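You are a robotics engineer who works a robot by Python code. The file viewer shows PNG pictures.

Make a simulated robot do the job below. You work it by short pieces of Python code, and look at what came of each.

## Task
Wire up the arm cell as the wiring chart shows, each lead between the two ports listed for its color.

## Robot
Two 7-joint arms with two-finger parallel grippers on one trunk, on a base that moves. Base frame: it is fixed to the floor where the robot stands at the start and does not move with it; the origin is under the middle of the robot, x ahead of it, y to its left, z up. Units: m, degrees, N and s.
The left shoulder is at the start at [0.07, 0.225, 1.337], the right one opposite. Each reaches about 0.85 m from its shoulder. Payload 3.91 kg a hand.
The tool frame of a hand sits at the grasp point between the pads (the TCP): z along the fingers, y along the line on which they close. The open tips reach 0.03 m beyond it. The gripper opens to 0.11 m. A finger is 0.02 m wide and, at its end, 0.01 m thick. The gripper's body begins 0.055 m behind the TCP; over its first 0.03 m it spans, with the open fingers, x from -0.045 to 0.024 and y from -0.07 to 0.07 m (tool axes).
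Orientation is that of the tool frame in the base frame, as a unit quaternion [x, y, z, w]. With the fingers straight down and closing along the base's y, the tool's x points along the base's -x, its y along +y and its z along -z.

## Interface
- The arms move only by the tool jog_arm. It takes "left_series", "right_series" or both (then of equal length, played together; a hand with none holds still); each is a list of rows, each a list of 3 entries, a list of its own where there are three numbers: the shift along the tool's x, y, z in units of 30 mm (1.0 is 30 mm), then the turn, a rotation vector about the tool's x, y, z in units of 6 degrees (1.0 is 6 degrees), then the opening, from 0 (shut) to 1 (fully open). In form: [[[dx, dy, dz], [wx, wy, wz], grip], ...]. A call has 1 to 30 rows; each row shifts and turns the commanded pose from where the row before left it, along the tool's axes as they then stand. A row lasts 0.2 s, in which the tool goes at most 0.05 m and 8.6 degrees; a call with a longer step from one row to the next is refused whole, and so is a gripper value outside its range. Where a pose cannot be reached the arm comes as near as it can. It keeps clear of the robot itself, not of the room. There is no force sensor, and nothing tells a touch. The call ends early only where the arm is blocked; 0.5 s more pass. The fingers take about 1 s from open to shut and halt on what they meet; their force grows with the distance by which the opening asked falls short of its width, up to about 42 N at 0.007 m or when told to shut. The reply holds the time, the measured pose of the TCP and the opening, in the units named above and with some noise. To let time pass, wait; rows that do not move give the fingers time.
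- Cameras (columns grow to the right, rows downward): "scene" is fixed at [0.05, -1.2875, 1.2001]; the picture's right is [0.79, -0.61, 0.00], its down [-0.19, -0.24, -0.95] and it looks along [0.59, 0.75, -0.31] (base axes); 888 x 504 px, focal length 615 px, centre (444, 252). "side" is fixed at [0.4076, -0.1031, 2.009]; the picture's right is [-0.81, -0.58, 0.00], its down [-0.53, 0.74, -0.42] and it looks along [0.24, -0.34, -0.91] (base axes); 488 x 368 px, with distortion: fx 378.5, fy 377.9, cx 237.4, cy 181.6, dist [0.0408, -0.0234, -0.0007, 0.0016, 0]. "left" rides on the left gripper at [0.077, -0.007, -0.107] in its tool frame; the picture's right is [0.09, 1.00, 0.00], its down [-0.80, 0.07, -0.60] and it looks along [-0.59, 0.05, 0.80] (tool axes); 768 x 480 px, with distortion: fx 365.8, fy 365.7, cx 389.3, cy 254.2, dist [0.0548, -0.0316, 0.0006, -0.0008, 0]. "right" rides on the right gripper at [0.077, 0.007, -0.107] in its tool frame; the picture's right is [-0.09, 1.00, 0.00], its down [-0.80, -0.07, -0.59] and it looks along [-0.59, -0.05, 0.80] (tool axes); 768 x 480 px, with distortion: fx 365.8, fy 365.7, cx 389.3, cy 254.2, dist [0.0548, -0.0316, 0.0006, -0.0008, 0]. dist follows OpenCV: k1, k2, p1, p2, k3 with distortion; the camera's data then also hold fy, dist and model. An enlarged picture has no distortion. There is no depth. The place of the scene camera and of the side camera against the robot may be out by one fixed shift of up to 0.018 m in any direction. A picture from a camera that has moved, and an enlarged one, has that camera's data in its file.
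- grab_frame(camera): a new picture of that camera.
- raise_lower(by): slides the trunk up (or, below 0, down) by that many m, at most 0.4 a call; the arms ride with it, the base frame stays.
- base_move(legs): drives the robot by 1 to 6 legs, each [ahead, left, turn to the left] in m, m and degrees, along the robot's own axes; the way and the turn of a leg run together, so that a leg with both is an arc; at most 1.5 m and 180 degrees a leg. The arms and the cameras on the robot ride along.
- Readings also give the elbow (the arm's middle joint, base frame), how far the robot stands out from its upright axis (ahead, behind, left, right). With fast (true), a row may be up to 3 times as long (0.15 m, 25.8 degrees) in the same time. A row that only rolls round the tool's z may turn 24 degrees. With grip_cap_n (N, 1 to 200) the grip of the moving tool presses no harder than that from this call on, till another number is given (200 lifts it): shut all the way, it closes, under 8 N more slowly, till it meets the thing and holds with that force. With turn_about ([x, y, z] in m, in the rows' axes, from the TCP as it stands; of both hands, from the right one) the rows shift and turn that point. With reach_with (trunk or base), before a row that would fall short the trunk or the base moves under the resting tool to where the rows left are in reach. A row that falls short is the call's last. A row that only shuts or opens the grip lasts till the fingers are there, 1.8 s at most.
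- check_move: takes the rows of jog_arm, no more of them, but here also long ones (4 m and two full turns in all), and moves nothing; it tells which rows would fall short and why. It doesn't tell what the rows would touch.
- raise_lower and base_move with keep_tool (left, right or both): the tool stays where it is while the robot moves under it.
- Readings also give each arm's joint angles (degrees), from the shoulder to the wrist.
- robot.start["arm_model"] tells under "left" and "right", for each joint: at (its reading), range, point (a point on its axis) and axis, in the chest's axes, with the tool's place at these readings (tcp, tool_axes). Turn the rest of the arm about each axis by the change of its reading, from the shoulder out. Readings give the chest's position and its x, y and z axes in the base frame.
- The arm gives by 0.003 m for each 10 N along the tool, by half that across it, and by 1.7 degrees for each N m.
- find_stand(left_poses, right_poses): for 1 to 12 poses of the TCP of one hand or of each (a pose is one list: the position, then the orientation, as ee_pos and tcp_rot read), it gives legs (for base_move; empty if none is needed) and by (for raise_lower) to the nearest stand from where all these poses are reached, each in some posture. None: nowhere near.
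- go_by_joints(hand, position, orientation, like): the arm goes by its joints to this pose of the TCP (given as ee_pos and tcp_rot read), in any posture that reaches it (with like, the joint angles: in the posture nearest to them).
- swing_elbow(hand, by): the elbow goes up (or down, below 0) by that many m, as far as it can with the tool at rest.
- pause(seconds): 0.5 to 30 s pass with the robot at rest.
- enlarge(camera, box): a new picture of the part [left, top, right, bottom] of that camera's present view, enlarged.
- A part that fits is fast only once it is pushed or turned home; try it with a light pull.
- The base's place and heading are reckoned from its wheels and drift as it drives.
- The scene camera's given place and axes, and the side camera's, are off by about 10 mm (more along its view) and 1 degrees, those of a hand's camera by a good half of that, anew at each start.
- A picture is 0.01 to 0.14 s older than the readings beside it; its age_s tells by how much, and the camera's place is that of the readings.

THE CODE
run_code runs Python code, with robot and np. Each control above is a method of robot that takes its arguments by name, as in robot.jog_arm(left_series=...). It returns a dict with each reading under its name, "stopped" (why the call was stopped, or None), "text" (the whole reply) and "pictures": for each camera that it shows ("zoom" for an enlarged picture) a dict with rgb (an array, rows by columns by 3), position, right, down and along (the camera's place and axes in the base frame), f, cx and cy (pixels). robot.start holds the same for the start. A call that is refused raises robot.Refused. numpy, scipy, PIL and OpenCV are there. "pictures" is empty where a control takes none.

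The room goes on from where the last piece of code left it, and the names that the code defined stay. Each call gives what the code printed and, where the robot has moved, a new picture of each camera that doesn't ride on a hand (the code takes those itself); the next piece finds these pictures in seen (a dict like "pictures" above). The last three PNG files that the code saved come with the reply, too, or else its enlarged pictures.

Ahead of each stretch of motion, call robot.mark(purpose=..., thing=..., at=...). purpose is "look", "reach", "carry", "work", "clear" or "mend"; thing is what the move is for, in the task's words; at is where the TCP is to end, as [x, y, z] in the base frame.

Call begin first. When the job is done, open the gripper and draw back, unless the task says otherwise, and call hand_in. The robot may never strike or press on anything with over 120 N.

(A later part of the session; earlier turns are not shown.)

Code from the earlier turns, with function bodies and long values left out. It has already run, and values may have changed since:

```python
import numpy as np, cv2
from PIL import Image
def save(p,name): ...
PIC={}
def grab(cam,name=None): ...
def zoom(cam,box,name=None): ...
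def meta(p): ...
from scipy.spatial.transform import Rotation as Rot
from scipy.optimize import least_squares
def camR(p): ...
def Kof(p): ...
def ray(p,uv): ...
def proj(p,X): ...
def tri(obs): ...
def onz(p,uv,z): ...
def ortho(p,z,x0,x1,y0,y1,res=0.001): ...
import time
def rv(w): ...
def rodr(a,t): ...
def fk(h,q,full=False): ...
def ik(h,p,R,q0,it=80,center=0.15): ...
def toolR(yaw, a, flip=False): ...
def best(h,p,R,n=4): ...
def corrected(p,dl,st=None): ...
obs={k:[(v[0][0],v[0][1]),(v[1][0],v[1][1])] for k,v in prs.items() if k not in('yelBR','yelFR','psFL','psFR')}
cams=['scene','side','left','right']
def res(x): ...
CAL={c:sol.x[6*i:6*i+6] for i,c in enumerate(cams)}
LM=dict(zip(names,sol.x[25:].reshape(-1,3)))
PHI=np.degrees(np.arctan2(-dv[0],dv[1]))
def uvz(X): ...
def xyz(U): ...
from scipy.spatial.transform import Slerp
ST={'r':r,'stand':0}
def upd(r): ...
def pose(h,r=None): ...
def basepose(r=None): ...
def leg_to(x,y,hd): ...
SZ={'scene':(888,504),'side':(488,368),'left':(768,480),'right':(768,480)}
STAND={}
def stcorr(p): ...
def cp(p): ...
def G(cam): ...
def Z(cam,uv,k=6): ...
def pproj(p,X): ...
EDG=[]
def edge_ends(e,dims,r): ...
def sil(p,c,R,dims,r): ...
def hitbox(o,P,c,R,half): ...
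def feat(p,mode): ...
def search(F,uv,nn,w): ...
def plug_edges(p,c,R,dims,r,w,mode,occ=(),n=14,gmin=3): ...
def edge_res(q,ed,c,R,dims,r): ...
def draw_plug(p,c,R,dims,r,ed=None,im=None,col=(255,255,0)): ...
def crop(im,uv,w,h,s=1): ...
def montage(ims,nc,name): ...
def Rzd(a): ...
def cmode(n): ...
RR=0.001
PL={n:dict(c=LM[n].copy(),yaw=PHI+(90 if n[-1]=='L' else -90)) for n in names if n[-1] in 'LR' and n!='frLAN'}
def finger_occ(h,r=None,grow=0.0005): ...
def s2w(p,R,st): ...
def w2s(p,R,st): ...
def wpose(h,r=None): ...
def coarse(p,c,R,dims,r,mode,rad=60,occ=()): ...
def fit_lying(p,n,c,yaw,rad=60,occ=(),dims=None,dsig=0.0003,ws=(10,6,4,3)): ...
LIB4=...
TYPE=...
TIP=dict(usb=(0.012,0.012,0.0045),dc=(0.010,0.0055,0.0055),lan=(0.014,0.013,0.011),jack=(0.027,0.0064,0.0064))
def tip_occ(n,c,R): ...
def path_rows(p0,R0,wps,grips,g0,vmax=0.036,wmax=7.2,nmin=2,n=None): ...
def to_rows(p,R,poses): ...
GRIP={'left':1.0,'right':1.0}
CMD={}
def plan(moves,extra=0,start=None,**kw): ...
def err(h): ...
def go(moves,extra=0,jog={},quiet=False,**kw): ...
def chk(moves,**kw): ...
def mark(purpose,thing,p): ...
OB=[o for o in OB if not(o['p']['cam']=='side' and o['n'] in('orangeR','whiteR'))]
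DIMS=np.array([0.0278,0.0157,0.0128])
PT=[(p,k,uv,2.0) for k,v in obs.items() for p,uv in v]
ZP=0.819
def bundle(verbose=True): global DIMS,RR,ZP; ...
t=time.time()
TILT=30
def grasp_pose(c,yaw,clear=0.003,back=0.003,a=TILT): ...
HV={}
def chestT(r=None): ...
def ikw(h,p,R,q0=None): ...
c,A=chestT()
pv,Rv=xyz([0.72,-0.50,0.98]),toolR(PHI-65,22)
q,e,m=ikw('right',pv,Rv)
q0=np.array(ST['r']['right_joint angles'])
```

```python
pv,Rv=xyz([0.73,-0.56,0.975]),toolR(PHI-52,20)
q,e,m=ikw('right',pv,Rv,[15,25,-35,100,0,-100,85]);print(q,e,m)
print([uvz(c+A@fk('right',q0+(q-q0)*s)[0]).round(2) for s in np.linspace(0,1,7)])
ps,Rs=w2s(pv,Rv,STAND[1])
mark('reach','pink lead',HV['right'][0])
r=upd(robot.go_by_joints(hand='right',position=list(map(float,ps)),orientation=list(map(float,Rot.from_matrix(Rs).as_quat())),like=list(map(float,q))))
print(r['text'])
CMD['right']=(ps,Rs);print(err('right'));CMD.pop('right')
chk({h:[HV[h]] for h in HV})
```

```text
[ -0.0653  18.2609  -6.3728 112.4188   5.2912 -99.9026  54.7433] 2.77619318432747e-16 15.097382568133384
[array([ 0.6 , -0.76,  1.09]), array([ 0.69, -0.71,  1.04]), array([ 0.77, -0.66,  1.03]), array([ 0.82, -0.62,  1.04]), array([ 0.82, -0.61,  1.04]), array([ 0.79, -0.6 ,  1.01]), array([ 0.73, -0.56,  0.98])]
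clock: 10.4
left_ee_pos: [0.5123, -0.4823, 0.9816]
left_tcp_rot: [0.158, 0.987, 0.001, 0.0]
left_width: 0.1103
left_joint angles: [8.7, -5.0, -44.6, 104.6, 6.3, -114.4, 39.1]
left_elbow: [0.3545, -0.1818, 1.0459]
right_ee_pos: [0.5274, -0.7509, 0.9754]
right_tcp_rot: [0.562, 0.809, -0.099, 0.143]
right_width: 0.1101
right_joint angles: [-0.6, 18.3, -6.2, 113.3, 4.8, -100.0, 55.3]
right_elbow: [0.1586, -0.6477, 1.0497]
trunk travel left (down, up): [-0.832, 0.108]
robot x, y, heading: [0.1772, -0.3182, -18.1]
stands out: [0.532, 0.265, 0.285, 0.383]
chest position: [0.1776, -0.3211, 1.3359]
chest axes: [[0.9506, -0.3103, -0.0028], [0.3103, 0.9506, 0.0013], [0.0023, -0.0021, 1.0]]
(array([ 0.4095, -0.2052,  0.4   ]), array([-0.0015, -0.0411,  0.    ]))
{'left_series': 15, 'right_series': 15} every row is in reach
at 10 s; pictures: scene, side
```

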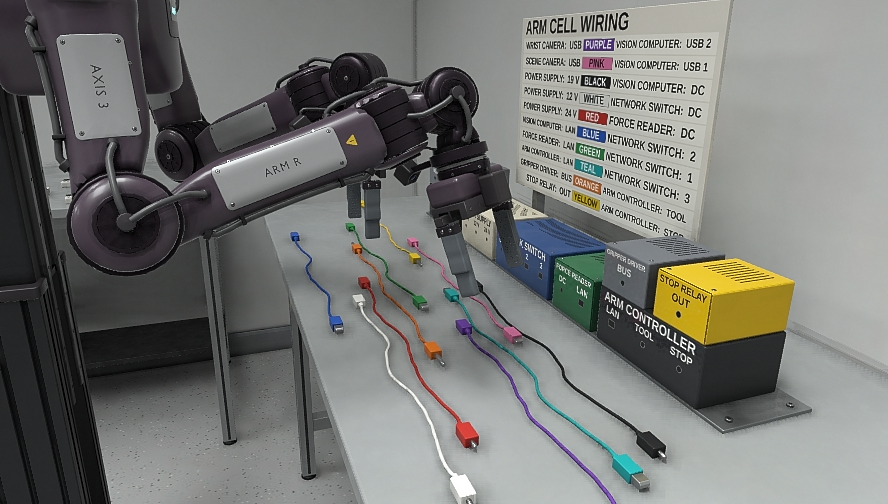

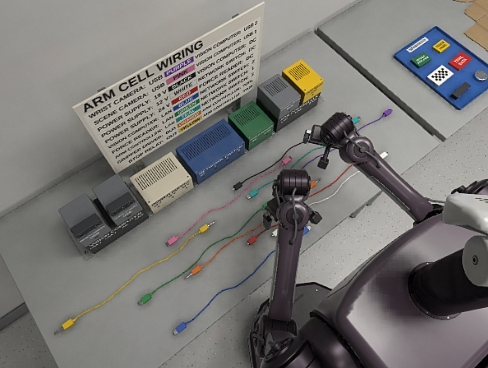

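```python
LIB5=r'''
ONTABLE=set(PL)
def body_occ(h):
    tp,tR=wpose(h);return [(tp+tR@[0,0,-0.075],tR,(0.027,0.075,0.024),False)]
def survey(cam,only=None,rad=50,maxd=0.6,store=True):
    g=G(cam);q=cp(g);out=[];occ=[]
    for h in('left','right'): occ+=finger_occ(h,grow=0.002)+body_occ(h)
    for n in (only or sorted(ONTABLE)):
        c=PL[n]['c'];Xc=(c-q['position'])@camR(q)
        if Xc[2]<0.03 or abs(Xc[0]/Xc[2])>1.0 or abs(Xc[1]/Xc[2])>0.7 or (cam in('left','right') and np.linalg.norm(Xc)>maxd): continue
        uv=proj(q,c)[0];W,H=SZ[cam]
        if not(25<uv[0]<W-25 and 20<uv[1]<H-20): continue
        R=Rzd(PL[n]['yaw']);cor=np.array([[a,b,d] for a in(-1,1) for b in(-1,1) for d in(-1,1)])*DIMS/2@R.T+c
        if only is None and any(hitbox(q['position'],cor,*o[:3])[0].any() for o in occ): continue
        k=min(6,max(2,0.5*H/np.ptp(proj(q,cor),axis=0).max()))
        p=Z(cam,uv,k)
        try: x,ed,m=fit_lying(p,n,c,PL[n]['yaw'],rad=rad,occ=tip_occ(n,c,R)+occ)
        except Exception as ex: print(n,'fit failed',ex);continue
        good=m<0.35 and np.abs(x[4:]-DIMS).max()<0.001 and len(ed)>=4
        o=dict(p=p,n=n,ed=ed,x=x,good=good);out.append(o)
        print(cam,n,'d',(uvz(x[:3]-c)*1000).round(1),'yaw',round(x[3]-PL[n]['yaw'],1),(x[4:]*1000).round(1),round(m,2),'' if good else 'BAD')
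        if good and store: OB.append(o)
    return out
def show(os_,name='m.png',nc=8,w=160,hh=130):
    ims=[]
    for o in os_:
        x=o['x'];q=cp(o['p']);s=w*0.55/(0.028*o['p']['f']/((x[:3]-q['position'])@q['along']))
        ims.append(crop(draw_plug(o['p'],x[:3],Rzd(x[3]),x[4:],RR,o['ed']),pproj(q,x[:3])[0],w,hh,s))
    if ims: montage(ims,min(nc,len(ims)),name)
def solve(V,F,free=None,it=8):
    """V: name->vector; F: list of (names,fun,robust scale or None)"""
    free=[k for k in (free or V)];idx={};n=0
    for k in free: idx[k]=slice(n,n+len(V[k]));n+=len(V[k])
    for _ in range(it):
        H=np.zeros((n,n));b=np.zeros(n)
        for ks,f,rs_ in F:
            if not any(k in idx for k in ks): continue
            a=[V[k] for k in ks];r=f(*a)
            if len(r)==0: continue
            w=np.ones(len(r)) if rs_ is None else 1/np.sqrt(1+(r/rs_)**2)
            cols=[];J=[]
            for i,k in enumerate(ks):
                if k not in idx: continue
                for j in range(len(a[i])):
                    a2=list(a);a2[i]=a[i].copy();a2[i][j]+=1e-6;J.append((f(*a2)-r)/1e-6);cols.append(idx[k].start+j)
            J=np.array(J);H[np.ix_(cols,cols)]+=(J*w)@J.T;b[cols]+=(J*w)@r
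        H+=np.eye(n)*1e-3;d=-np.linalg.solve(H,b)
        for k in free: V[k]=V[k]+d[idx[k]]
        if np.abs(d).max()<2e-5: break
    sg=np.sqrt(np.diag(np.linalg.inv(H)));return {k:sg[idx[k]] for k in free}
def fastcam(p,cal,st):
    if 'R0' not in p: p['R0']=camR(p)
    R=p['R0'];pos=p['position']+R@cal[:3];a=np.linalg.norm(cal[3:]);R=R@rodr(cal[3:]/max(a,1e-12),a)
    if st is not None:
        c=np.r_[STAND[p['stand']][3:5],0];Q=rodr([0,0,1],st[2]);pos=Q@(pos-c)+c+[st[0],st[1],0];R=Q@R
    return pos,R
def edge_fun(p,ed):
    E=np.concatenate([np.full(len(pts),i) for i,(e,pts) in enumerate(ed)]);D_=np.vstack([pts for e,pts in ed]);D_=np.c_[(D_-[p['cx'],p['cy']])/p['f'],np.ones(len(D_))]
    SA=np.array([edge_ends(e,[2,2,2],0)[0] for e,_ in ed]);SB=np.array([edge_ends(e,[2,2,2],0)[1] for e,_ in ed])
    def f(pos,Rc,c,R,dm):
        h=dm[:3]/2-dm[3];M=R.T@Rc;C=(c-pos)@Rc;A=(SA*h)@M+C;B=(SB*h)@M+C
        n=np.cross(A,B);n/=np.linalg.norm(n,axis=1)[:,None];n*=-np.sign(n@C)[:,None]
        return ((D_*n[E]).sum(1)-(dm[3]/((A[:,2]+B[:,2])/2))[E])*p['f']/np.hypot(n[:,0],n[:,1])[E]
    return f
EXTRA=[]
def bundle(free=None,verbose=True,it=8):
    global DIMS,RR,ZP
    V={c:CAL[c].copy() for c in cams};V['zp']=np.array([ZP]);V['dm']=np.r_[DIMS,RR];V['st0']=np.zeros(3)
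    for s in STAND: V['st%d'%s]=STAND[s][:3].copy()
    for n in PL: V[n]=np.r_[PL[n]['c'][:2],np.radians(PL[n]['yaw'])]
    F=[];tags=[]
    def sk(p): return 'st%d'%p.get('stand',0) if p['cam'] in('left','right') else 'st0'
    for o in OB:
        p=o['p'];ef=o.setdefault('ef',edge_fun(p,o['ed']));s=sk(p)
        F.append(([p['cam'],s,o['n'],'zp','dm'],lambda cal,st,pl,zp,dm,p=p,ef=ef,s=s:ef(*fastcam(p,cal,None if s=='st0' else st),np.r_[pl[:2],zp],rodr([0,0,1],pl[2]),dm)/3.0,0.5));tags.append(p['cam'][:2]+s[2:]+o['n'])
    for p,k,uv,sg in PT:
        s=sk(p);o_,v=ray(p,uv);d=v@camR(p);d=d[:2]/d[2]
        if k not in V: V[k]=LM[k].copy()
        def f(cal,st,X,zp,p=p,d=d,s=s,k=k,sg=sg):
            pos,R=fastcam(p,cal,None if s=='st0' else st);Y=((np.r_[X[:2],zp] if k in PL else X)-pos)@R;return (Y[:2]/Y[2]-d)*p['f']/sg
        F.append(([p['cam'],s,k,'zp'],f,1.5));tags.append(p['cam'][:2]+s[2:]+'.'+k)
    for c in cams:
        s=1 if c in('scene','side') else 0.5;F.append(([c],lambda x,s=s:np.r_[x[:3]/(0.008*s),x[3:]/(0.011*s)],None))
    for s in STAND: F.append((['st%d'%s],lambda x:x/0.03,None))
    F.append((['dm'],lambda x:(x[3:]-0.001)/0.0005,None));F+=[e for e in EXTRA if all(k in V for k in e[0])]
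    sg=solve(V,F,[k for k in V if k!='st0'] if free is None else free,it)
    for c in cams: CAL[c]=V[c]
    for s in STAND: STAND[s]=np.r_[V['st%d'%s],STAND[s][3:]]
    ZP=V['zp'][0];DIMS=V['dm'][:3];RR=V['dm'][3]
    for n in PL: PL[n]=dict(c=np.r_[V[n][:2],ZP],yaw=np.degrees(V[n][2]))
    for k in LM:
        if k in V and k not in PL: LM[k]=V[k]
    if verbose:
        for c in cams+['zp','dm','st%d'%ST['stand']]:
            if c in sg: print(c,(V[c]*1000).round(2),'+-',(sg[c]*1000).round(1))
        bad=[]
        for tg,(ks,f,_) in zip(tags,F):
            if free is not None and not any(k in free for k in ks): continue
            e=np.median(np.abs(f(*[V[k] for k in ks])))
            if e>(1.5 if '.' in tg else 0.5): bad.append('%s:%.1f'%(tg,e*(1 if '.' in tg else 3)))
        print('large:',' '.join(bad))
'''
exec(LIB5)
o1=survey('right')
mark('reach','pink lead',HV['right'][0])
go({h:[HV[h]] for h in HV})
o2=survey('left');o3=survey('right')
show(o1+o2+o3)
montage([G('left')['rgb'],G('right')['rgb']],2,'h.png')
```

```text
right blackR d [-3.7 -4.9  4.2] yaw -0.2 [28.1 15.9 12.9] 0.14 
right redR d [-4.  -6.6  3.2] yaw 0.2 [28.1 15.9 12.8] 0.1 
right tealR d [-3.3 -6.5  3.2] yaw 0.3 [28.1 15.9 12.8] 0.11 
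right whiteR d [-3.1 -3.1  6.1] yaw -1.0 [28.1 15.9 12.8] 0.13 
left n 15 uvz [ 0.8074 -0.0215  0.8926] err [0.7 1.7 1.5] [0.13 0.32 0.14] w 0.0334 q [29.2, 17.0, -44.6, 72.5, 29.6, -103.4, 92.4] zc 1.336
right n 15 uvz [ 0.8079 -0.4758  0.8903] err [-0.  -0.7 -0.8] [0.21 0.2  0.26] w 0.0333 q [29.2, 14.6, -42.4, 71.6, 18.1, -102.5, 101.6] zc 1.336
left blueL d [-3.3 -0.   0.5] yaw -0.4 [28.1 15.9 12.9] 0.24 
left orangeL d [-4.9 -1.2  1.4] yaw -0.5 [28.1 15.9 12.8] 0.18 
left pinkL d [-3.6 -1.8  2.1] yaw -0.3 [28.1 16.3 12.8] 0.23 
right orangeR d [-8.6 -5.8  5.9] yaw 0.3 [28.1 15.9 12.9] 0.1 
right pinkR d [-7.9 -5.9  6.1] yaw 0.2 [28.1 16.1 12.8] 0.07
at 15 s; pictures: scene, side, m.png, h.png
```

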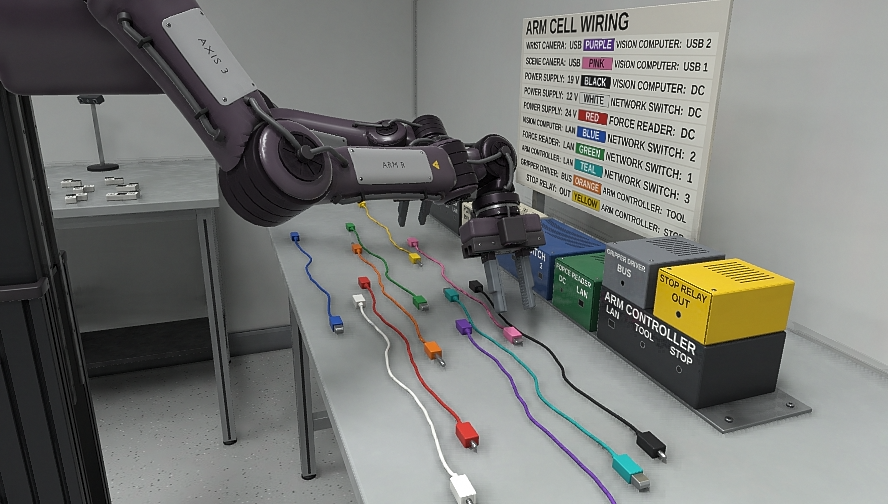

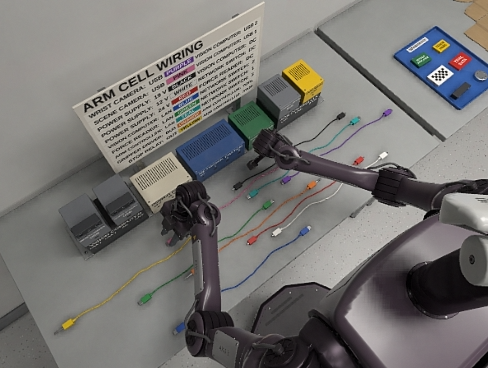

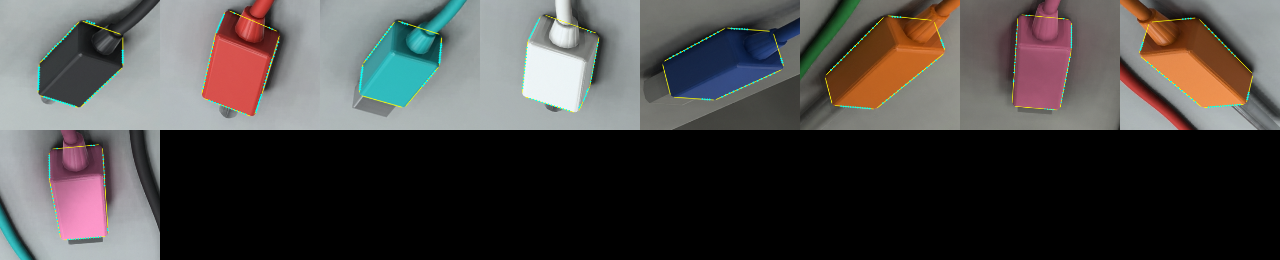

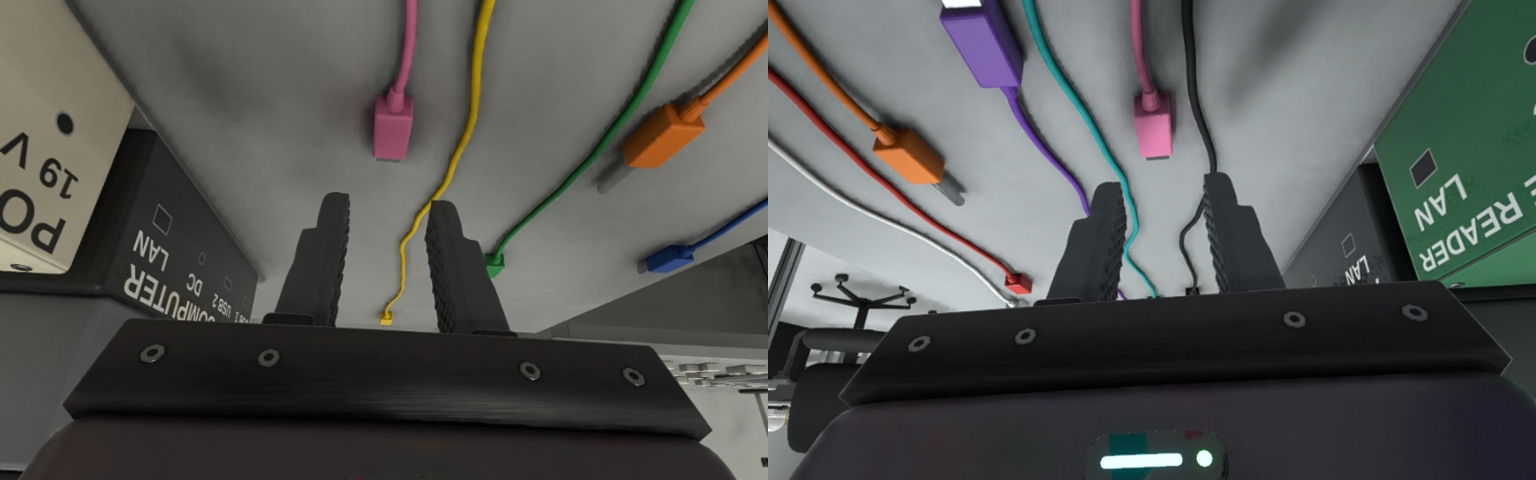

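```python
o4=survey('left',['yellowL']);o5=survey('right',['redR'])
EXTRA.append((['dm'],lambda x:(x[:1]-0.028)/0.0003,None))
t=time.time();bundle();print(time.time()-t)
print(uvz(PL['pinkL']['c']),uvz(PL['pinkR']['c']))
def toolpose_from_pic(p,h):
    return p['position'],camR(p)
for h in ['left','right']:
    g=G(h);tp,tR=pose(h);print(h,tR.T@(g['position']-tp),'\n',tR.T@camR(g))
    q=cp(g);tp,tR=wpose(h);w=ST['r'][h+'_width']
    z=Z(h,proj(q,tp+tR@[0,0,0.022])[0],3.2);im=z['rgb'].copy();qq=cp(z)
    for s in(-1,1):
        pts=np.array([[0.01,s*w/2,0],[0.01,s*w/2,0.03],[0.01,s*(w/2+0.01),0.03],[0.01,s*(w/2+0.01),0.0],[0.01,s*w/2,0],[-0.01,s*w/2,0],[-0.01,s*w/2,0.03],[0.01,s*w/2,0.03]])@tR.T+tp
        cv2.polylines(im,[((pproj(qq,pts)-0.5)*16).astype(np.int32)],False,(255,255,0),1,cv2.LINE_AA,4)
    Image.fromarray(im).save(h+'.png')
```

```text
left yellowL d [-1.1 -6.4  1.6] yaw 1.2 [28.1 15.9 12.8] 0.15 BAD
numpy/_core/fromnumeric.py:3860: RuntimeWarning: Mean of empty slice.
  return _methods._mean(a, axis=axis, dtype=dtype,
numpy/_core/_methods.py:144: RuntimeWarning: invalid value encountered in scalar divide
  ret = ret.dtype.type(ret / rcount)
right redR d [-6.9 -2.5  6.6] yaw -0.0 [28.1 15.9 12.8] nan BAD
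Traceback (most recent call last):
  File "code18", line 4, in <module>
    t=time.time();bundle();print(time.time()-t)
                  ~~~~~~^^
ValueError: operands could not be broadcast together with shapes (6,) (3,)
at 15 s; pictures: 102_zoom.png, 104_zoom.png
```

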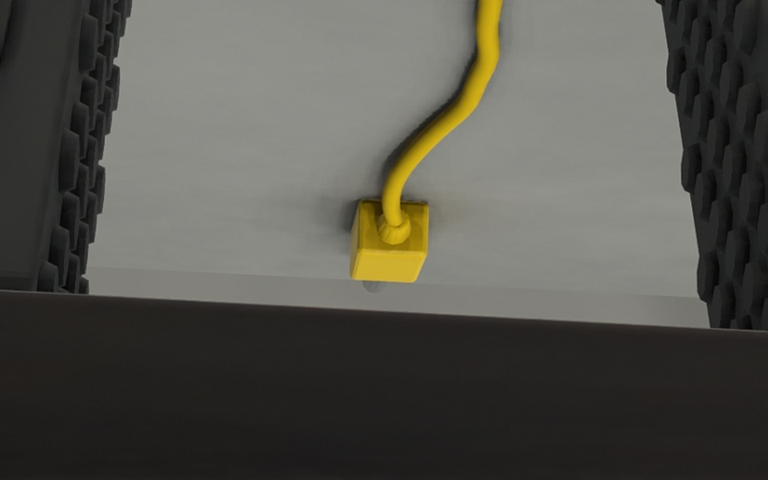

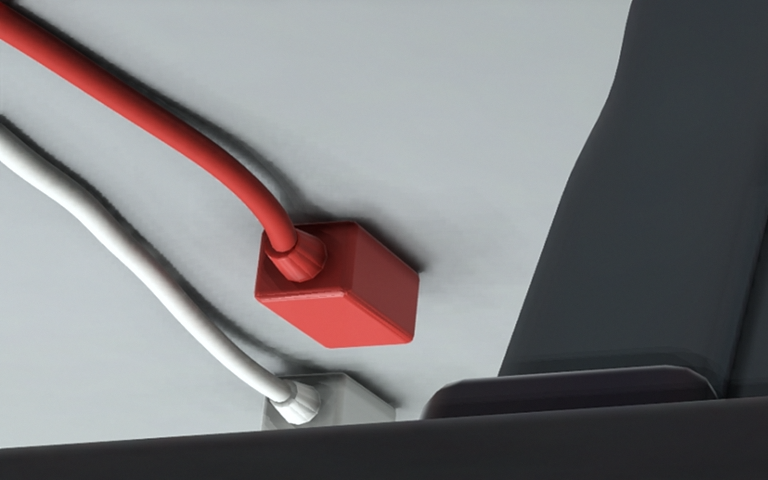

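```python
LM['scam']=LM.pop('scene');PT=[(p,'scam' if k=='scene' else k,uv,s) for p,k,uv,s in PT]
def body_occ(h):
    tp,tR=wpose(h);return [(tp+tR@[0,0,-0.072],tR,(0.02,0.075,0.018),False)]
t=time.time();bundle();print(time.time()-t)
o4=survey('left',['yellowL']);o5=survey('right',['redR']);bundle()
print(uvz(PL['pinkL']['c']),uvz(PL['pinkR']['c']))
NOM={}
def fingers_pic(h,k=3.2):
    g=G(h);q=cp(g);tp,tR=wpose(h);w=ST['r'][h+'_width']
    z=Z(h,proj(q,tp+tR@[0,0,0.022])[0],k);im=z['rgb'].copy();qq=cp(z)
    for s in(-1,1):
        pts=np.array([[0.01,s*w/2,0],[0.01,s*w/2,0.03],[0.01,s*(w/2+0.01),0.03],[0.01,s*(w/2+0.01),0.0],[0.01,s*w/2,0],[-0.01,s*w/2,0],[-0.01,s*w/2,0.03],[0.01,s*w/2,0.03]])@tR.T+tp
        cv2.polylines(im,[((pproj(qq,pts)-0.5)*16).astype(np.int32)],False,(255,255,0),1,cv2.LINE_AA,4)
    return im
for h in ['left','right']:
    g=G(h);tp,tR=pose(h);print(h,tR.T@(g['position']-tp),'\n',tR.T@camR(g))
montage([fingers_pic('left'),fingers_pic('right')],2,'h.png')
```

```text
scene [ -4.81 -14.25  11.6   -3.94  -0.63 -10.82] +- [2.2 1.4 1.4 0.5 2.3 1. ]
side [-5.53  4.93 15.13 -3.95  7.6   2.32] +- [3.3 4.6 1.  3.6 2.6 2.4]
left [-1.53 -1.51 -4.87 -3.04  6.7   6.5 ] +- [0.4 1.2 0.7 0.8 0.8 0.4]
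right [-1.71  5.81 -3.95 -8.14 -9.52  6.48] +- [0.3 1.3 0.5 0.9 0.8 0.4]
zp [828.38] +- [1.5]
dm [27.81 15.8  12.82  1.36] +- [0.1 0.1 0.1 0.1]
st1 [-0.02 -2.52  5.44] +- [0.7 1.2 2.3]
large: ri1blackR:1.6 ri1orangeR:2.1
1.7919366359710693
left yellowL d [-0.   0.  -0.3] yaw 0.5 [27.8 15.8 12.8] 0.09 
right redR d [0.2 1.2 0.3] yaw 0.1 [27.8 15.8 12.8] 0.15 
scene [ -5.02 -14.94  12.    -4.07  -0.52 -10.83] +- [2.2 0.9 1.  0.5 2.3 1. ]
side [-5.95  6.19 15.54 -2.94  7.81  2.4 ] +- [3.1 4.4 0.9 3.5 2.4 2.4]
left [-1.58 -1.2  -5.05 -3.35  6.84  6.45] +- [0.3 0.7 0.4 0.6 0.7 0.4]
right [-1.6   6.26 -4.21 -8.02 -9.21  6.54] +- [0.3 0.7 0.3 0.7 0.6 0.4]
zp [828.92] +- [0.8]
dm [27.81 15.79 12.83  1.37] +- [0.1 0.1 0.1 0.1]
st1 [-0.06 -2.25  5.4 ] +- [0.7 1.1 2.3]
large: ri1blackR:1.7 ri1orangeR:1.9
[ 0.8053 -0.0142  0.8289] [ 0.8049 -0.4852  0.8289]
left [ 0.0783 -0.0047 -0.1076] 
 [[ 0.0859 -0.8006 -0.5931]
 [ 0.9963  0.0708  0.0486]
 [ 0.0031 -0.5951  0.8037]]
right [ 0.0782  0.0069 -0.107 ] 
 [[-0.0874 -0.8004 -0.5931]
 [ 0.9962 -0.0687 -0.0542]
 [ 0.0026 -0.5955  0.8033]]
at 15 s; pictures: h.png
```

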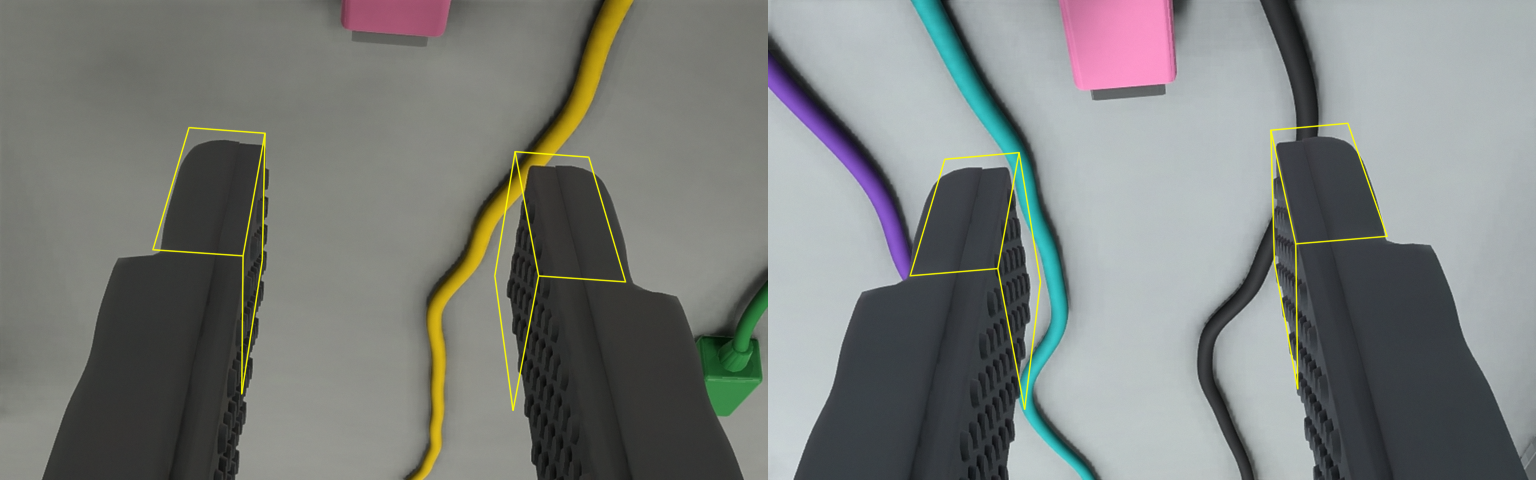

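```python
def draw_fingers(z,h,im=None):
    im=z['rgb'].copy() if im is None else im;qq=cp(z);tp,tR=wpose(h);w=ST['r'][h+'_width']
    for s in(-1,1):
        for zz in(0.03,):
            pts=np.array([[0.01,s*w/2,zz],[0.01,s*(w/2+0.01),zz],[-0.01,s*(w/2+0.01),zz],[-0.01,s*w/2,zz]])@tR.T+tp
            cv2.polylines(im,[((pproj(qq,pts)-0.5)*16).astype(np.int32)],True,(255,255,0),1,cv2.LINE_AA,4)
        for xx in(-0.01,0.01):
            pts=np.array([[xx,s*w/2,0.0],[xx,s*w/2,0.03]])@tR.T+tp
            cv2.polylines(im,[((pproj(qq,pts)-0.5)*16).astype(np.int32)],False,(255,255,0),1,cv2.LINE_AA,4)
    return im
sq=cp(G('scene'));z=Z('scene',proj(sq,wpose('right')[0]+[0,0,-0.035])[0])
Image.fromarray(draw_plug(z,PL['pinkR']['c'],Rzd(PL['pinkR']['yaw']),DIMS,RR,im=draw_fingers(z,'right'))).save('a.png')
```

```text
at 15 s; pictures: a.png
```

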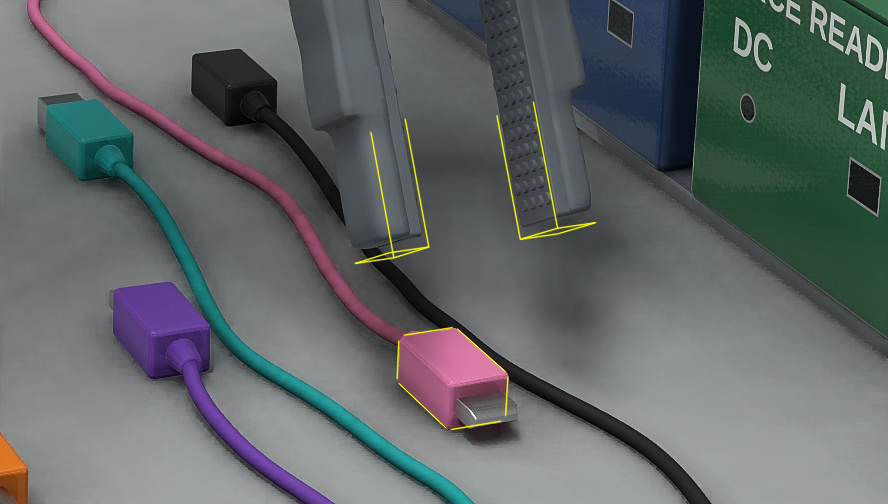

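```python
GP={}
for h,n in [('left','pinkL'),('right','pinkR')]:
    GP[h]=grasp_pose(PL[n]['c'],PL[n]['yaw'],clear=0.0025,back=0.003);print(h,err(h))
mark('reach','pink lead',GP['right'][0])
go({h:[(GP[h][0]+[0,0,0.015],GP[h][1],0.24),(*GP[h],0.24)] for h in GP},vmax=0.015)
o2=survey('left',['pinkL']);o3=survey('right',['pinkR'])
z=Z('scene',proj(sq,PL['pinkR']['c'])[0]);Image.fromarray(draw_fingers(z,'right')).save('a.png')
montage([fingers_pic('left'),fingers_pic('right')],2,'h.png')
```

```text
left (array([0.6992, 1.6636, 1.5221]), array([0.1314, 0.3156, 0.1357]))
right (array([-0.0249, -0.7454, -0.7779]), array([0.2076, 0.1956, 0.2597]))
left n 4 uvz [ 0.8048 -0.0272  0.8572] err [-0.4 -0.3  1.2] [0.01 0.24 0.19] w 0.0261 q [28.3, 13.5, -44.2, 65.9, 29.6, -97.7, 93.1] zc 1.336
right n 4 uvz [ 0.8035 -0.4729  0.8552] err [-1.3 -0.4 -0.8] [-0.1  -0.03  0.1 ] w 0.0263 q [28.0, 13.0, -43.1, 66.5, 18.9, -97.3, 102.6] zc 1.336
left pinkL d [ 1.1 -0.5 -0.3] yaw 0.1 [27.8 15.8 12.8] 0.29 
right pinkR d [-0.6  1.4  0.7] yaw -0.5 [27.8 15.8 12.8] 0.31
at 16 s; pictures: scene, side, a.png, h.png
```

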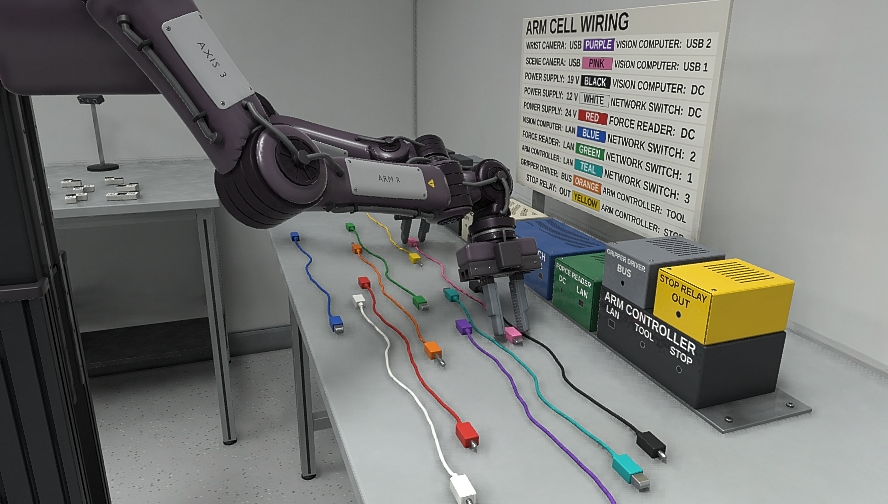

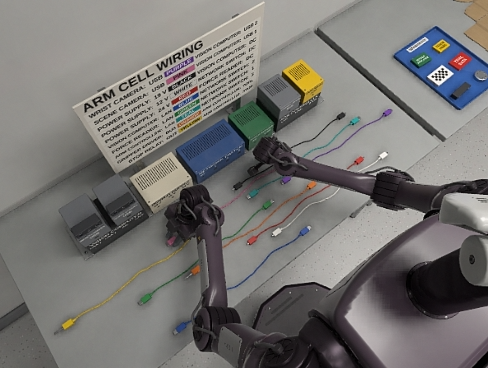

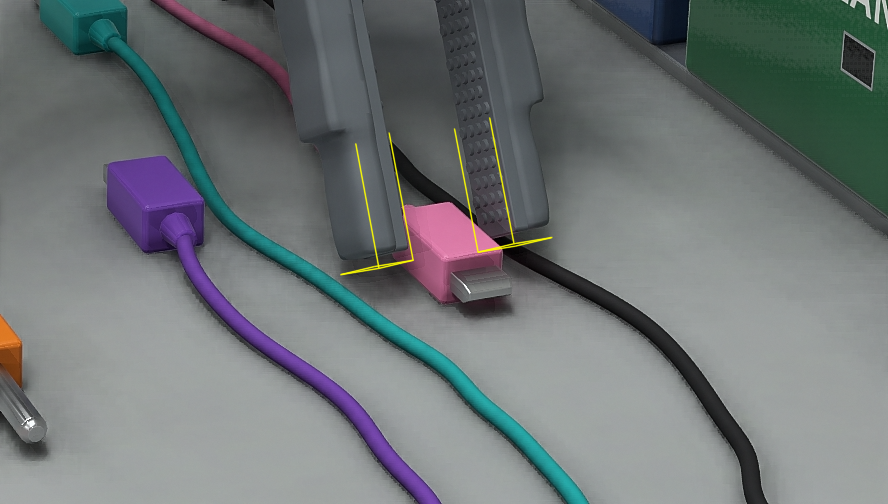

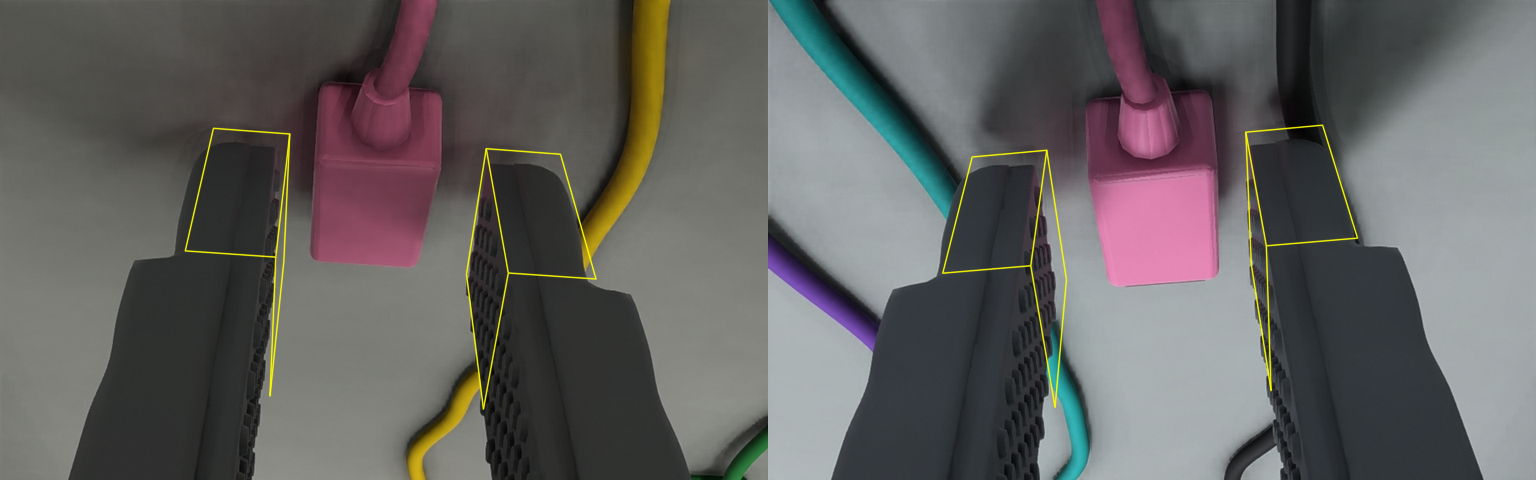

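```python
r0_=dict(robot.start);r0_.update(left_ee_pos=[0.3727,-0.051,0.9837],right_ee_pos=[0.3459,-0.5078,1.0909])
for h,k in [('left','l0'),('right','r0')]:
    tp,tR=pose(h,robot.start);g=PIC[k];print(h,tR.T@(g['position']-tp),'\n',tR.T@camR(g))
    tp,tR=pose(h);g=G(h);print(h,tR.T@(g['position']-tp),'\n',tR.T@camR(g))
r=robot.grab_frame(camera='left');print(r.keys(),r['text'])
```

```text
left [ 0.0784 -0.0076 -0.1059] 
 [[ 0.0883 -0.8008 -0.5924]
 [ 0.9961  0.0706  0.0531]
 [-0.0007 -0.5948  0.8039]]
left [ 0.0772 -0.0069 -0.1069] 
 [[ 0.0878 -0.8017 -0.5912]
 [ 0.9961  0.0711  0.0515]
 [ 0.0007 -0.5935  0.8049]]
right [ 0.0786  0.0075 -0.1058] 
 [[-0.0911 -0.8014 -0.5912]
 [ 0.9958 -0.0721 -0.0556]
 [ 0.0019 -0.5938  0.8046]]
right [ 0.0779  0.0066 -0.107 ] 
 [[-0.0886 -0.8011 -0.592 ]
 [ 0.9961 -0.0703 -0.0539]
 [ 0.0015 -0.5944  0.8041]]
dict_keys(['stopped', 'text', 'taken', 'pictures']) taken
at 16 s; pictures: none, as the robot has not moved
```

```python
for h in ['left','right']:
    print([G(h)['position'] for i in range(2)])
old=ST['r'];r=upd(robot.pause(seconds=0.5))
for h in ['left','right']:
    print(old[h+'_ee_pos'],r[h+'_ee_pos'],old[h+'_tcp_rot'],r[h+'_tcp_rot'],r[h+'_width'])
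    tp,tR=pose(h);g=G(h);print(h,g['position'],tR.T@(g['position']-tp),'\n',tR.T@camR(g),err(h))
for k,nm in [('l1','left'),('r1','right')]:
    print(PIC[k]['position'])
tR=Rot.from_quat([0.158,0.987,0.001,0]).as_matrix();print(tR.T@(PIC['l1']['position']-[0.5124,-0.4827,0.9816]))
tR=Rot.from_quat([0.157,0.988,0.002,-0.002]).as_matrix();print(tR.T@(PIC['r1']['position']-[0.3453,-0.9089,1.0898]))
```

```text
[array([ 0.7297, -0.3851,  0.9111]), array([ 0.7297, -0.3851,  0.9111])]
[array([ 0.665 , -0.5788,  0.9087]), array([ 0.665 , -0.5788,  0.9087])]
[0.7599, -0.2684, 0.8572] [0.76, -0.2684, 0.8573] [-0.568, 0.781, 0.154, 0.208] [-0.568, 0.781, 0.154, 0.209] 0.0261
left [ 0.7297 -0.385   0.9113] [ 0.077  -0.0068 -0.107 ] 
 [[ 0.0876 -0.8027 -0.5898]
 [ 0.9962  0.0705  0.0521]
 [-0.0002 -0.5921  0.8058]] (array([-0.3464, -0.2713,  1.3149]), array([0.0952, 0.1781, 0.1707]))
[0.6226, -0.6924, 0.8552] [0.6226, -0.6926, 0.8552] [0.778, 0.572, -0.209, 0.154] [0.778, 0.572, -0.209, 0.154] 0.0263
right [ 0.6649 -0.579   0.9088] [ 0.0779  0.0065 -0.1071] 
 [[-0.0884 -0.8013 -0.5917]
 [ 0.9961 -0.0705 -0.0534]
 [ 0.0011 -0.5941  0.8044]] (array([-1.2708, -0.6262, -0.7851]), array([-0.0958, -0.0304,  0.1   ]))
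[ 0.4369 -0.4661  1.0907]
[ 0.2741 -0.8777  1.1963]
[ 0.0769 -0.0076 -0.1091]
[ 0.0779  0.0079 -0.1061]
at 17 s; pictures: scene, side
```

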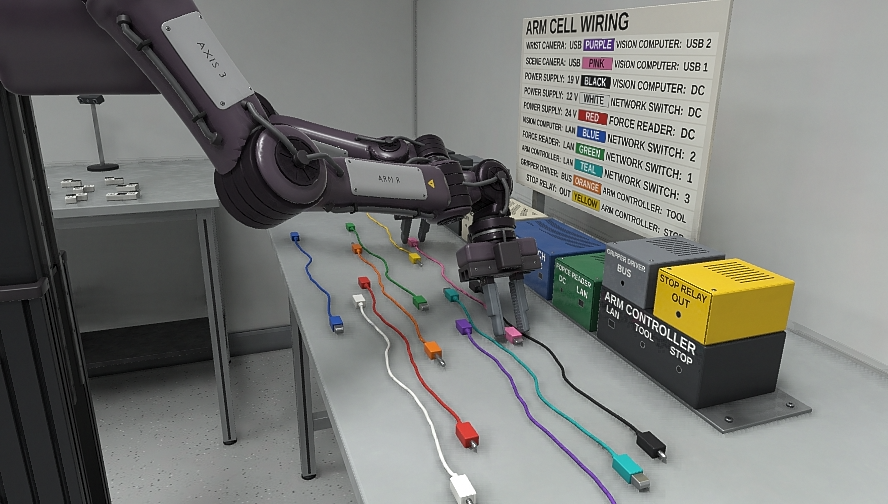

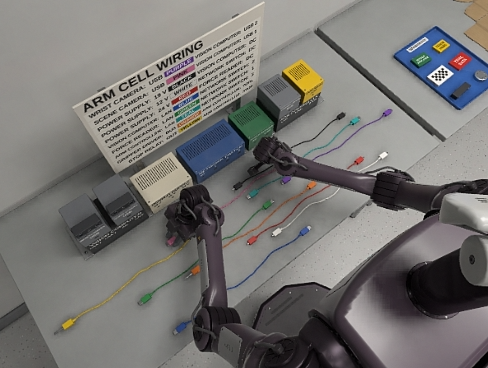

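```python
LIB6=r'''
NOM={}
for h,s in(('left',1),('right',-1)):
    rt=np.array([s*0.0885,0.9961,0]);al=np.array([-0.5918,s*0.0526,0.8044]);M=np.array([rt,np.cross(al,rt),al]).T;U,_,Vt=np.linalg.svd(M)
    NOM[h]=(np.array([0.0774,-s*0.0068,-0.107]),U@Vt)
def tool_of(g):
    h=g['cam'];R=camR(g)@NOM[h][1].T;return g['position']-R@NOM[h][0],R
def upd(r):
    ST['r']=r;ST['g']={h:G(h) for h in('left','right')};ST['tp']={h:tool_of(ST['g'][h]) for h in('left','right')}
    if r.get('stopped'): print('STOPPED:',r['stopped'])
    return r
def pose(h,r=None): return ST['tp'][h]
def sync(*hs):
    for h in hs or('left','right'): CMD[h]=pose(h)
def grasp_pose(c,yaw,clear=0.003,back=0.003,a=TILT):
    ar=np.radians(a);fw=0.028*np.sin(ar)+0.01*np.cos(ar);dn=0.028*np.cos(ar)+0.01*np.sin(ar)
    return np.array(c)+Rzd(yaw)@[DIMS[0]/2-back-fw,0,-DIMS[2]/2+clear+dn],toolR(yaw,a)
def grip(gs,**jog):
    rows={h+'_series':[[[0,0,0],[0,0,0],g]] for h,g in gs.items()};r=upd(robot.jog_arm(**rows,**jog));GRIP.update(gs)
    print({h:r[h+'_width'] for h in gs},{h:err(h)[0].round(1) for h in gs});return r
'''
exec(LIB6)
upd(ST['r']);print(err('left'),err('right'))
bundle()
for h,n in [('left','pinkL'),('right','pinkR')]:
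    GP[h]=grasp_pose(PL[n]['c'],PL[n]['yaw']);print(h,uvz(GP[h][0]-wpose(h)[0])*1000)
sync()
rows,ends=plan({h:[(*GP[h],0.2)] for h in GP},nmin=1)
for h in GP: rows[h+'_series'].append([[0,0,0],[0,0,0],0.0]);CMD[h]=ends[h][0];GRIP[h]=0.0
r=upd(robot.jog_arm(**rows));print(r['left_width'],r['right_width'],err('left'),err('right'),r['clock'])
z=Z('scene',proj(sq,PL['pinkR']['c'])[0]);Image.fromarray(z['rgb']).save('a.png')
HZ={h:Z(h,proj(cp(ST['g'][h]),PL[n]['c'])[0],5) for h,n in [('left','pinkL'),('right','pinkR')]}
montage([draw_plug(HZ[h],PL[n]['c'],Rzd(PL[n]['yaw']),DIMS,RR) for h,n in [('left','pinkL'),('right','pinkR')]],2,'h.png')
```

```text
(array([-0.247 , -0.0508,  1.2736]), array([-0.0461,  0.2038,  0.1275])) (array([-1.6332, -0.1961, -0.9534]), array([-0.0919,  0.0256,  0.0766]))
scene [ -5.48 -15.45  11.44  -4.38  -0.04 -10.72] +- [2.2 0.9 1.  0.5 2.3 1. ]
side [-4.36  5.69 15.4  -3.11  6.81  2.71] +- [3.1 4.4 0.9 3.5 2.4 2.4]
left [-0.56 -1.52 -5.17 -5.03  4.46  6.16] +- [0.3 0.7 0.4 0.6 0.7 0.4]
right [ -0.97   6.69  -4.66  -7.27 -10.52   6.42] +- [0.3 0.7 0.3 0.6 0.5 0.4]
zp [829.15] +- [0.8]
dm [27.83 15.79 12.86  1.39] +- [0.1 0.1 0.1 0.1]
st1 [-0.24 -2.43  5.4 ] +- [0.7 1.1 2.3]
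large: le1pinkL:6.4 ri1orangeR:1.6 ri1pinkR:2.1 le1pinkL:2.7 ri1pinkR:2.0
left [ 0.3467  0.7939 -2.2932]
right [ 1.7025 -0.7616 -0.0662]
0.0147 0.0149 (array([-1.0684, -0.2613,  1.6376]), array([-0.2011, -0.1145,  0.2503])) (array([0.7537, 1.4171, 0.7211]), array([-0.1169,  0.0417, -0.2879])) 17.7
at 18 s; pictures: scene, side, a.png, h.png
```

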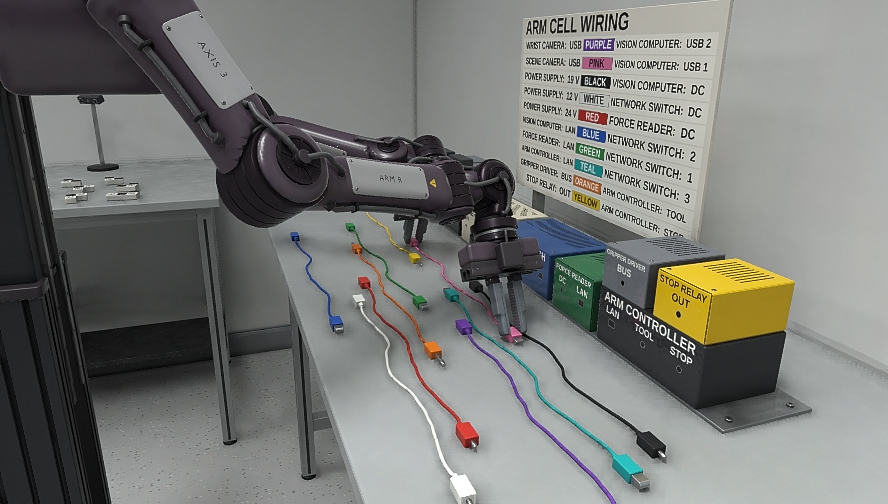

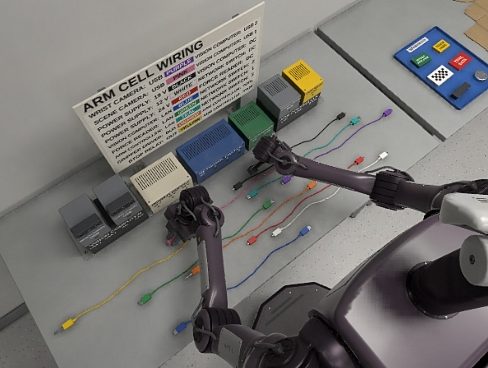

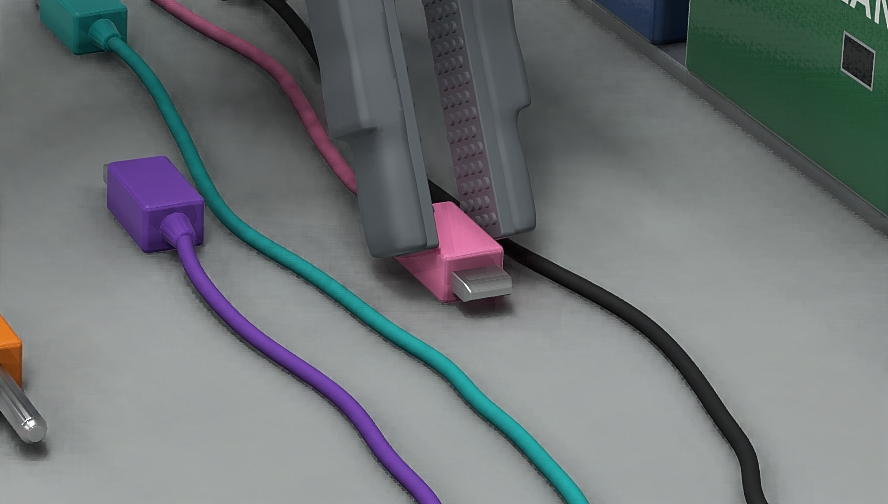

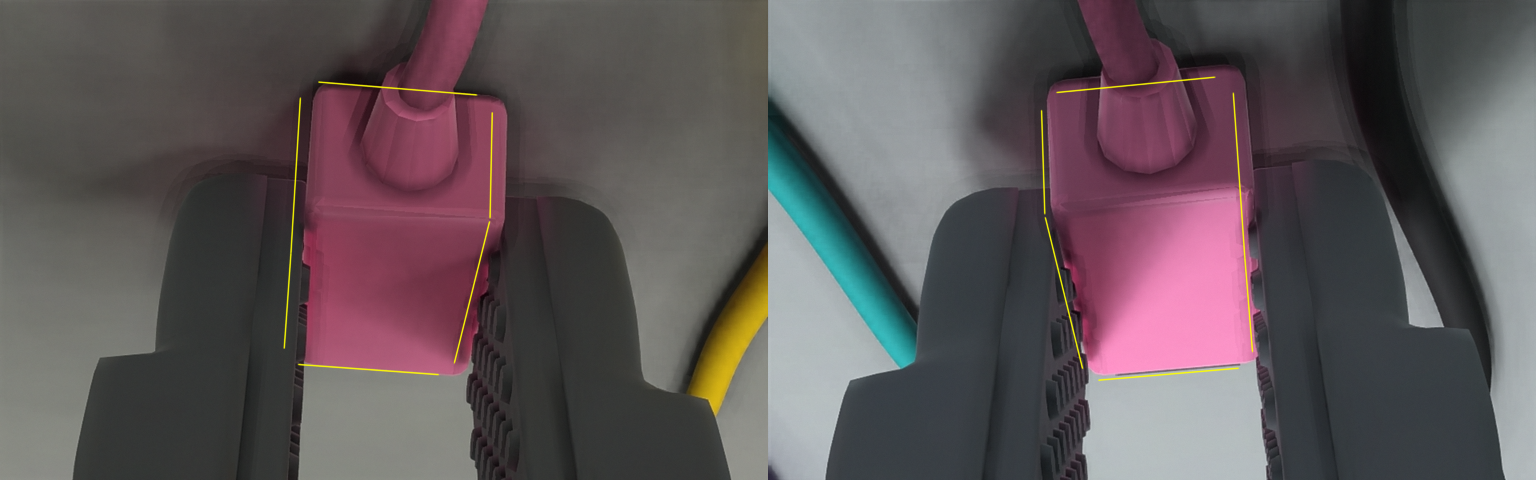

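```python
LIB7=r'''
HELD={}
def cam_cal(h):
    """calibrated camera pose in the tool frame"""
    t,R=NOM[h];return t+R@CAL[h][:3],R@rv(CAL[h][3:])
def fit_held(h,n=None,flat=False,rad=0,z=None,store=True,psig=3.0):
    """plug pose (c,R) in the tool frame from the hand's own picture"""
    H_=HELD[h];n=H_['n'];tp,tR=wpose(h);c=tp+tR@H_['c'];R=tR@H_['R'];mode=cmode(n)
    if z is None: z=Z(h,proj(cp(ST['g'][h]),c)[0],5)
    q=cp(z);tp,tR=s2w(*tool_of(z),STAND.get(z['stand']));c=tp+tR@H_['c'];R=tR@H_['R']
    if flat: R=Rzd(np.degrees(np.arctan2(R[1,0],R[0,0])))
    if rad: c=coarse(z,c,R,DIMS,RR,mode,rad)
    x=np.zeros(6);dm=np.r_[DIMS,RR];Rc=camR(q)
    for w in(9,6,4,3):
        cc,RRm=c+R@x[:3],R@rv(x[3:])
        ed=plug_edges(z,cc,RRm,DIMS,RR,w,mode,tip_occ(n,cc,RRm) if TYPE[n[:-1]]!='usb' else [],n=24,gmin=2)
        ef=edge_fun(z,ed);wt=np.concatenate([np.full(len(p_),0.25 if EDG[e][0]==0 else 1.0) for e,p_ in ed])
        sg=np.radians([0.3,0.15 if flat else psig,0.7])
        f=lambda x:np.r_[ef(q['position'],Rc,c+R@x[:3],R@rv(x[3:]),dm)*wt/2,x[:3]/[0.004,0.002,0.003],x[3:]/sg]
        x=least_squares(f,x,loss='cauchy',f_scale=max(0.5,w/8),x_scale=[1e-3]*3+[0.02]*3).x
    cc,RRm=c+R@x[:3],R@rv(x[3:]);e=ef(q['position'],Rc,cc,RRm,dm)
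    new=dict(n=n,c=tR.T@(cc-tp),R=tR.T@RRm,z=z)
    d=H_['R'].T@(new['c']-H_['c'])*1000;dr=np.degrees(Rot.from_matrix(H_['R'].T@new['R']).as_rotvec())
    print(h,n,'held c',(new['c']*1000).round(1),'moved',d.round(1),'rot',dr.round(1),'res',round(np.median(np.abs(e)),2),len(ed))
    if store: HELD[h]=new
    return draw_plug(z,cc,RRm,DIMS,RR,ed)
def set_held(h,n):
    tp,tR=wpose(h);HELD[h]=dict(n=n,c=tR.T@(PL[n]['c']-tp),R=tR.T@Rzd(PL[n]['yaw']));ONTABLE.discard(n)
def carry_pose(u,v,z): return xyz([u,v,z]),toolR(PHI,TILT)
'''
exec(LIB7)
ims=[]
for h,n in [('left','pinkL'),('right','pinkR')]:
    set_held(h,n);ims.append(fit_held(h,flat=True,rad=30));fit_held(h,store=False)
montage(ims,2,'h.png')
def lift_moves(u=None,half=0.17,z=1.0,up=0.035):
    P={h:s2w(*CMD[h],STAND.get(ST['stand'])) for h in('left','right')};mid=(uvz(P['left'][0])+uvz(P['right'][0]))/2;mv={}
    for h,s in(('left',1),('right',-1)):
        p,R=P[h];U=uvz(p);u_=min(mid[0],0.79) if u is None else u
        mv[h]=[(p+xyz([0,-s*0.003,up]),R,0),(xyz([(U[0]+u_)/2,mid[1]+s*(abs(U[1]-mid[1])+half)/2,z-0.04]),toolR(PHI+s*45,TILT),0),(*carry_pose(u_,mid[1]+s*half,z),0)]
    return mv
mv=lift_moves();chk(mv)
```

```text
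left pinkL held c [ 3.4  0.1 29.5] moved [-0.3  1.2  0.1] rot [ 0.  0. -0.] res 0.23 6
left pinkL held c [ 3.9  0.1 28.6] moved [-0.9  0.   0.6] rot [0.2 0.8 0.8] res 0.24 6
right pinkR held c [ 4.6  0.2 26. ] moved [-4.1  0.9  1.8] rot [-0.   0.  -0.2] res 0.27 6
right pinkR held c [ 4.6  0.3 25.7] moved [-0.2  0.   0.2] rot [-0.   0.8  0.1] res 0.23 6
{'left_series': 15, 'right_series': 15} every row is in reach
at 18 s; pictures: scene, side, h.png
```

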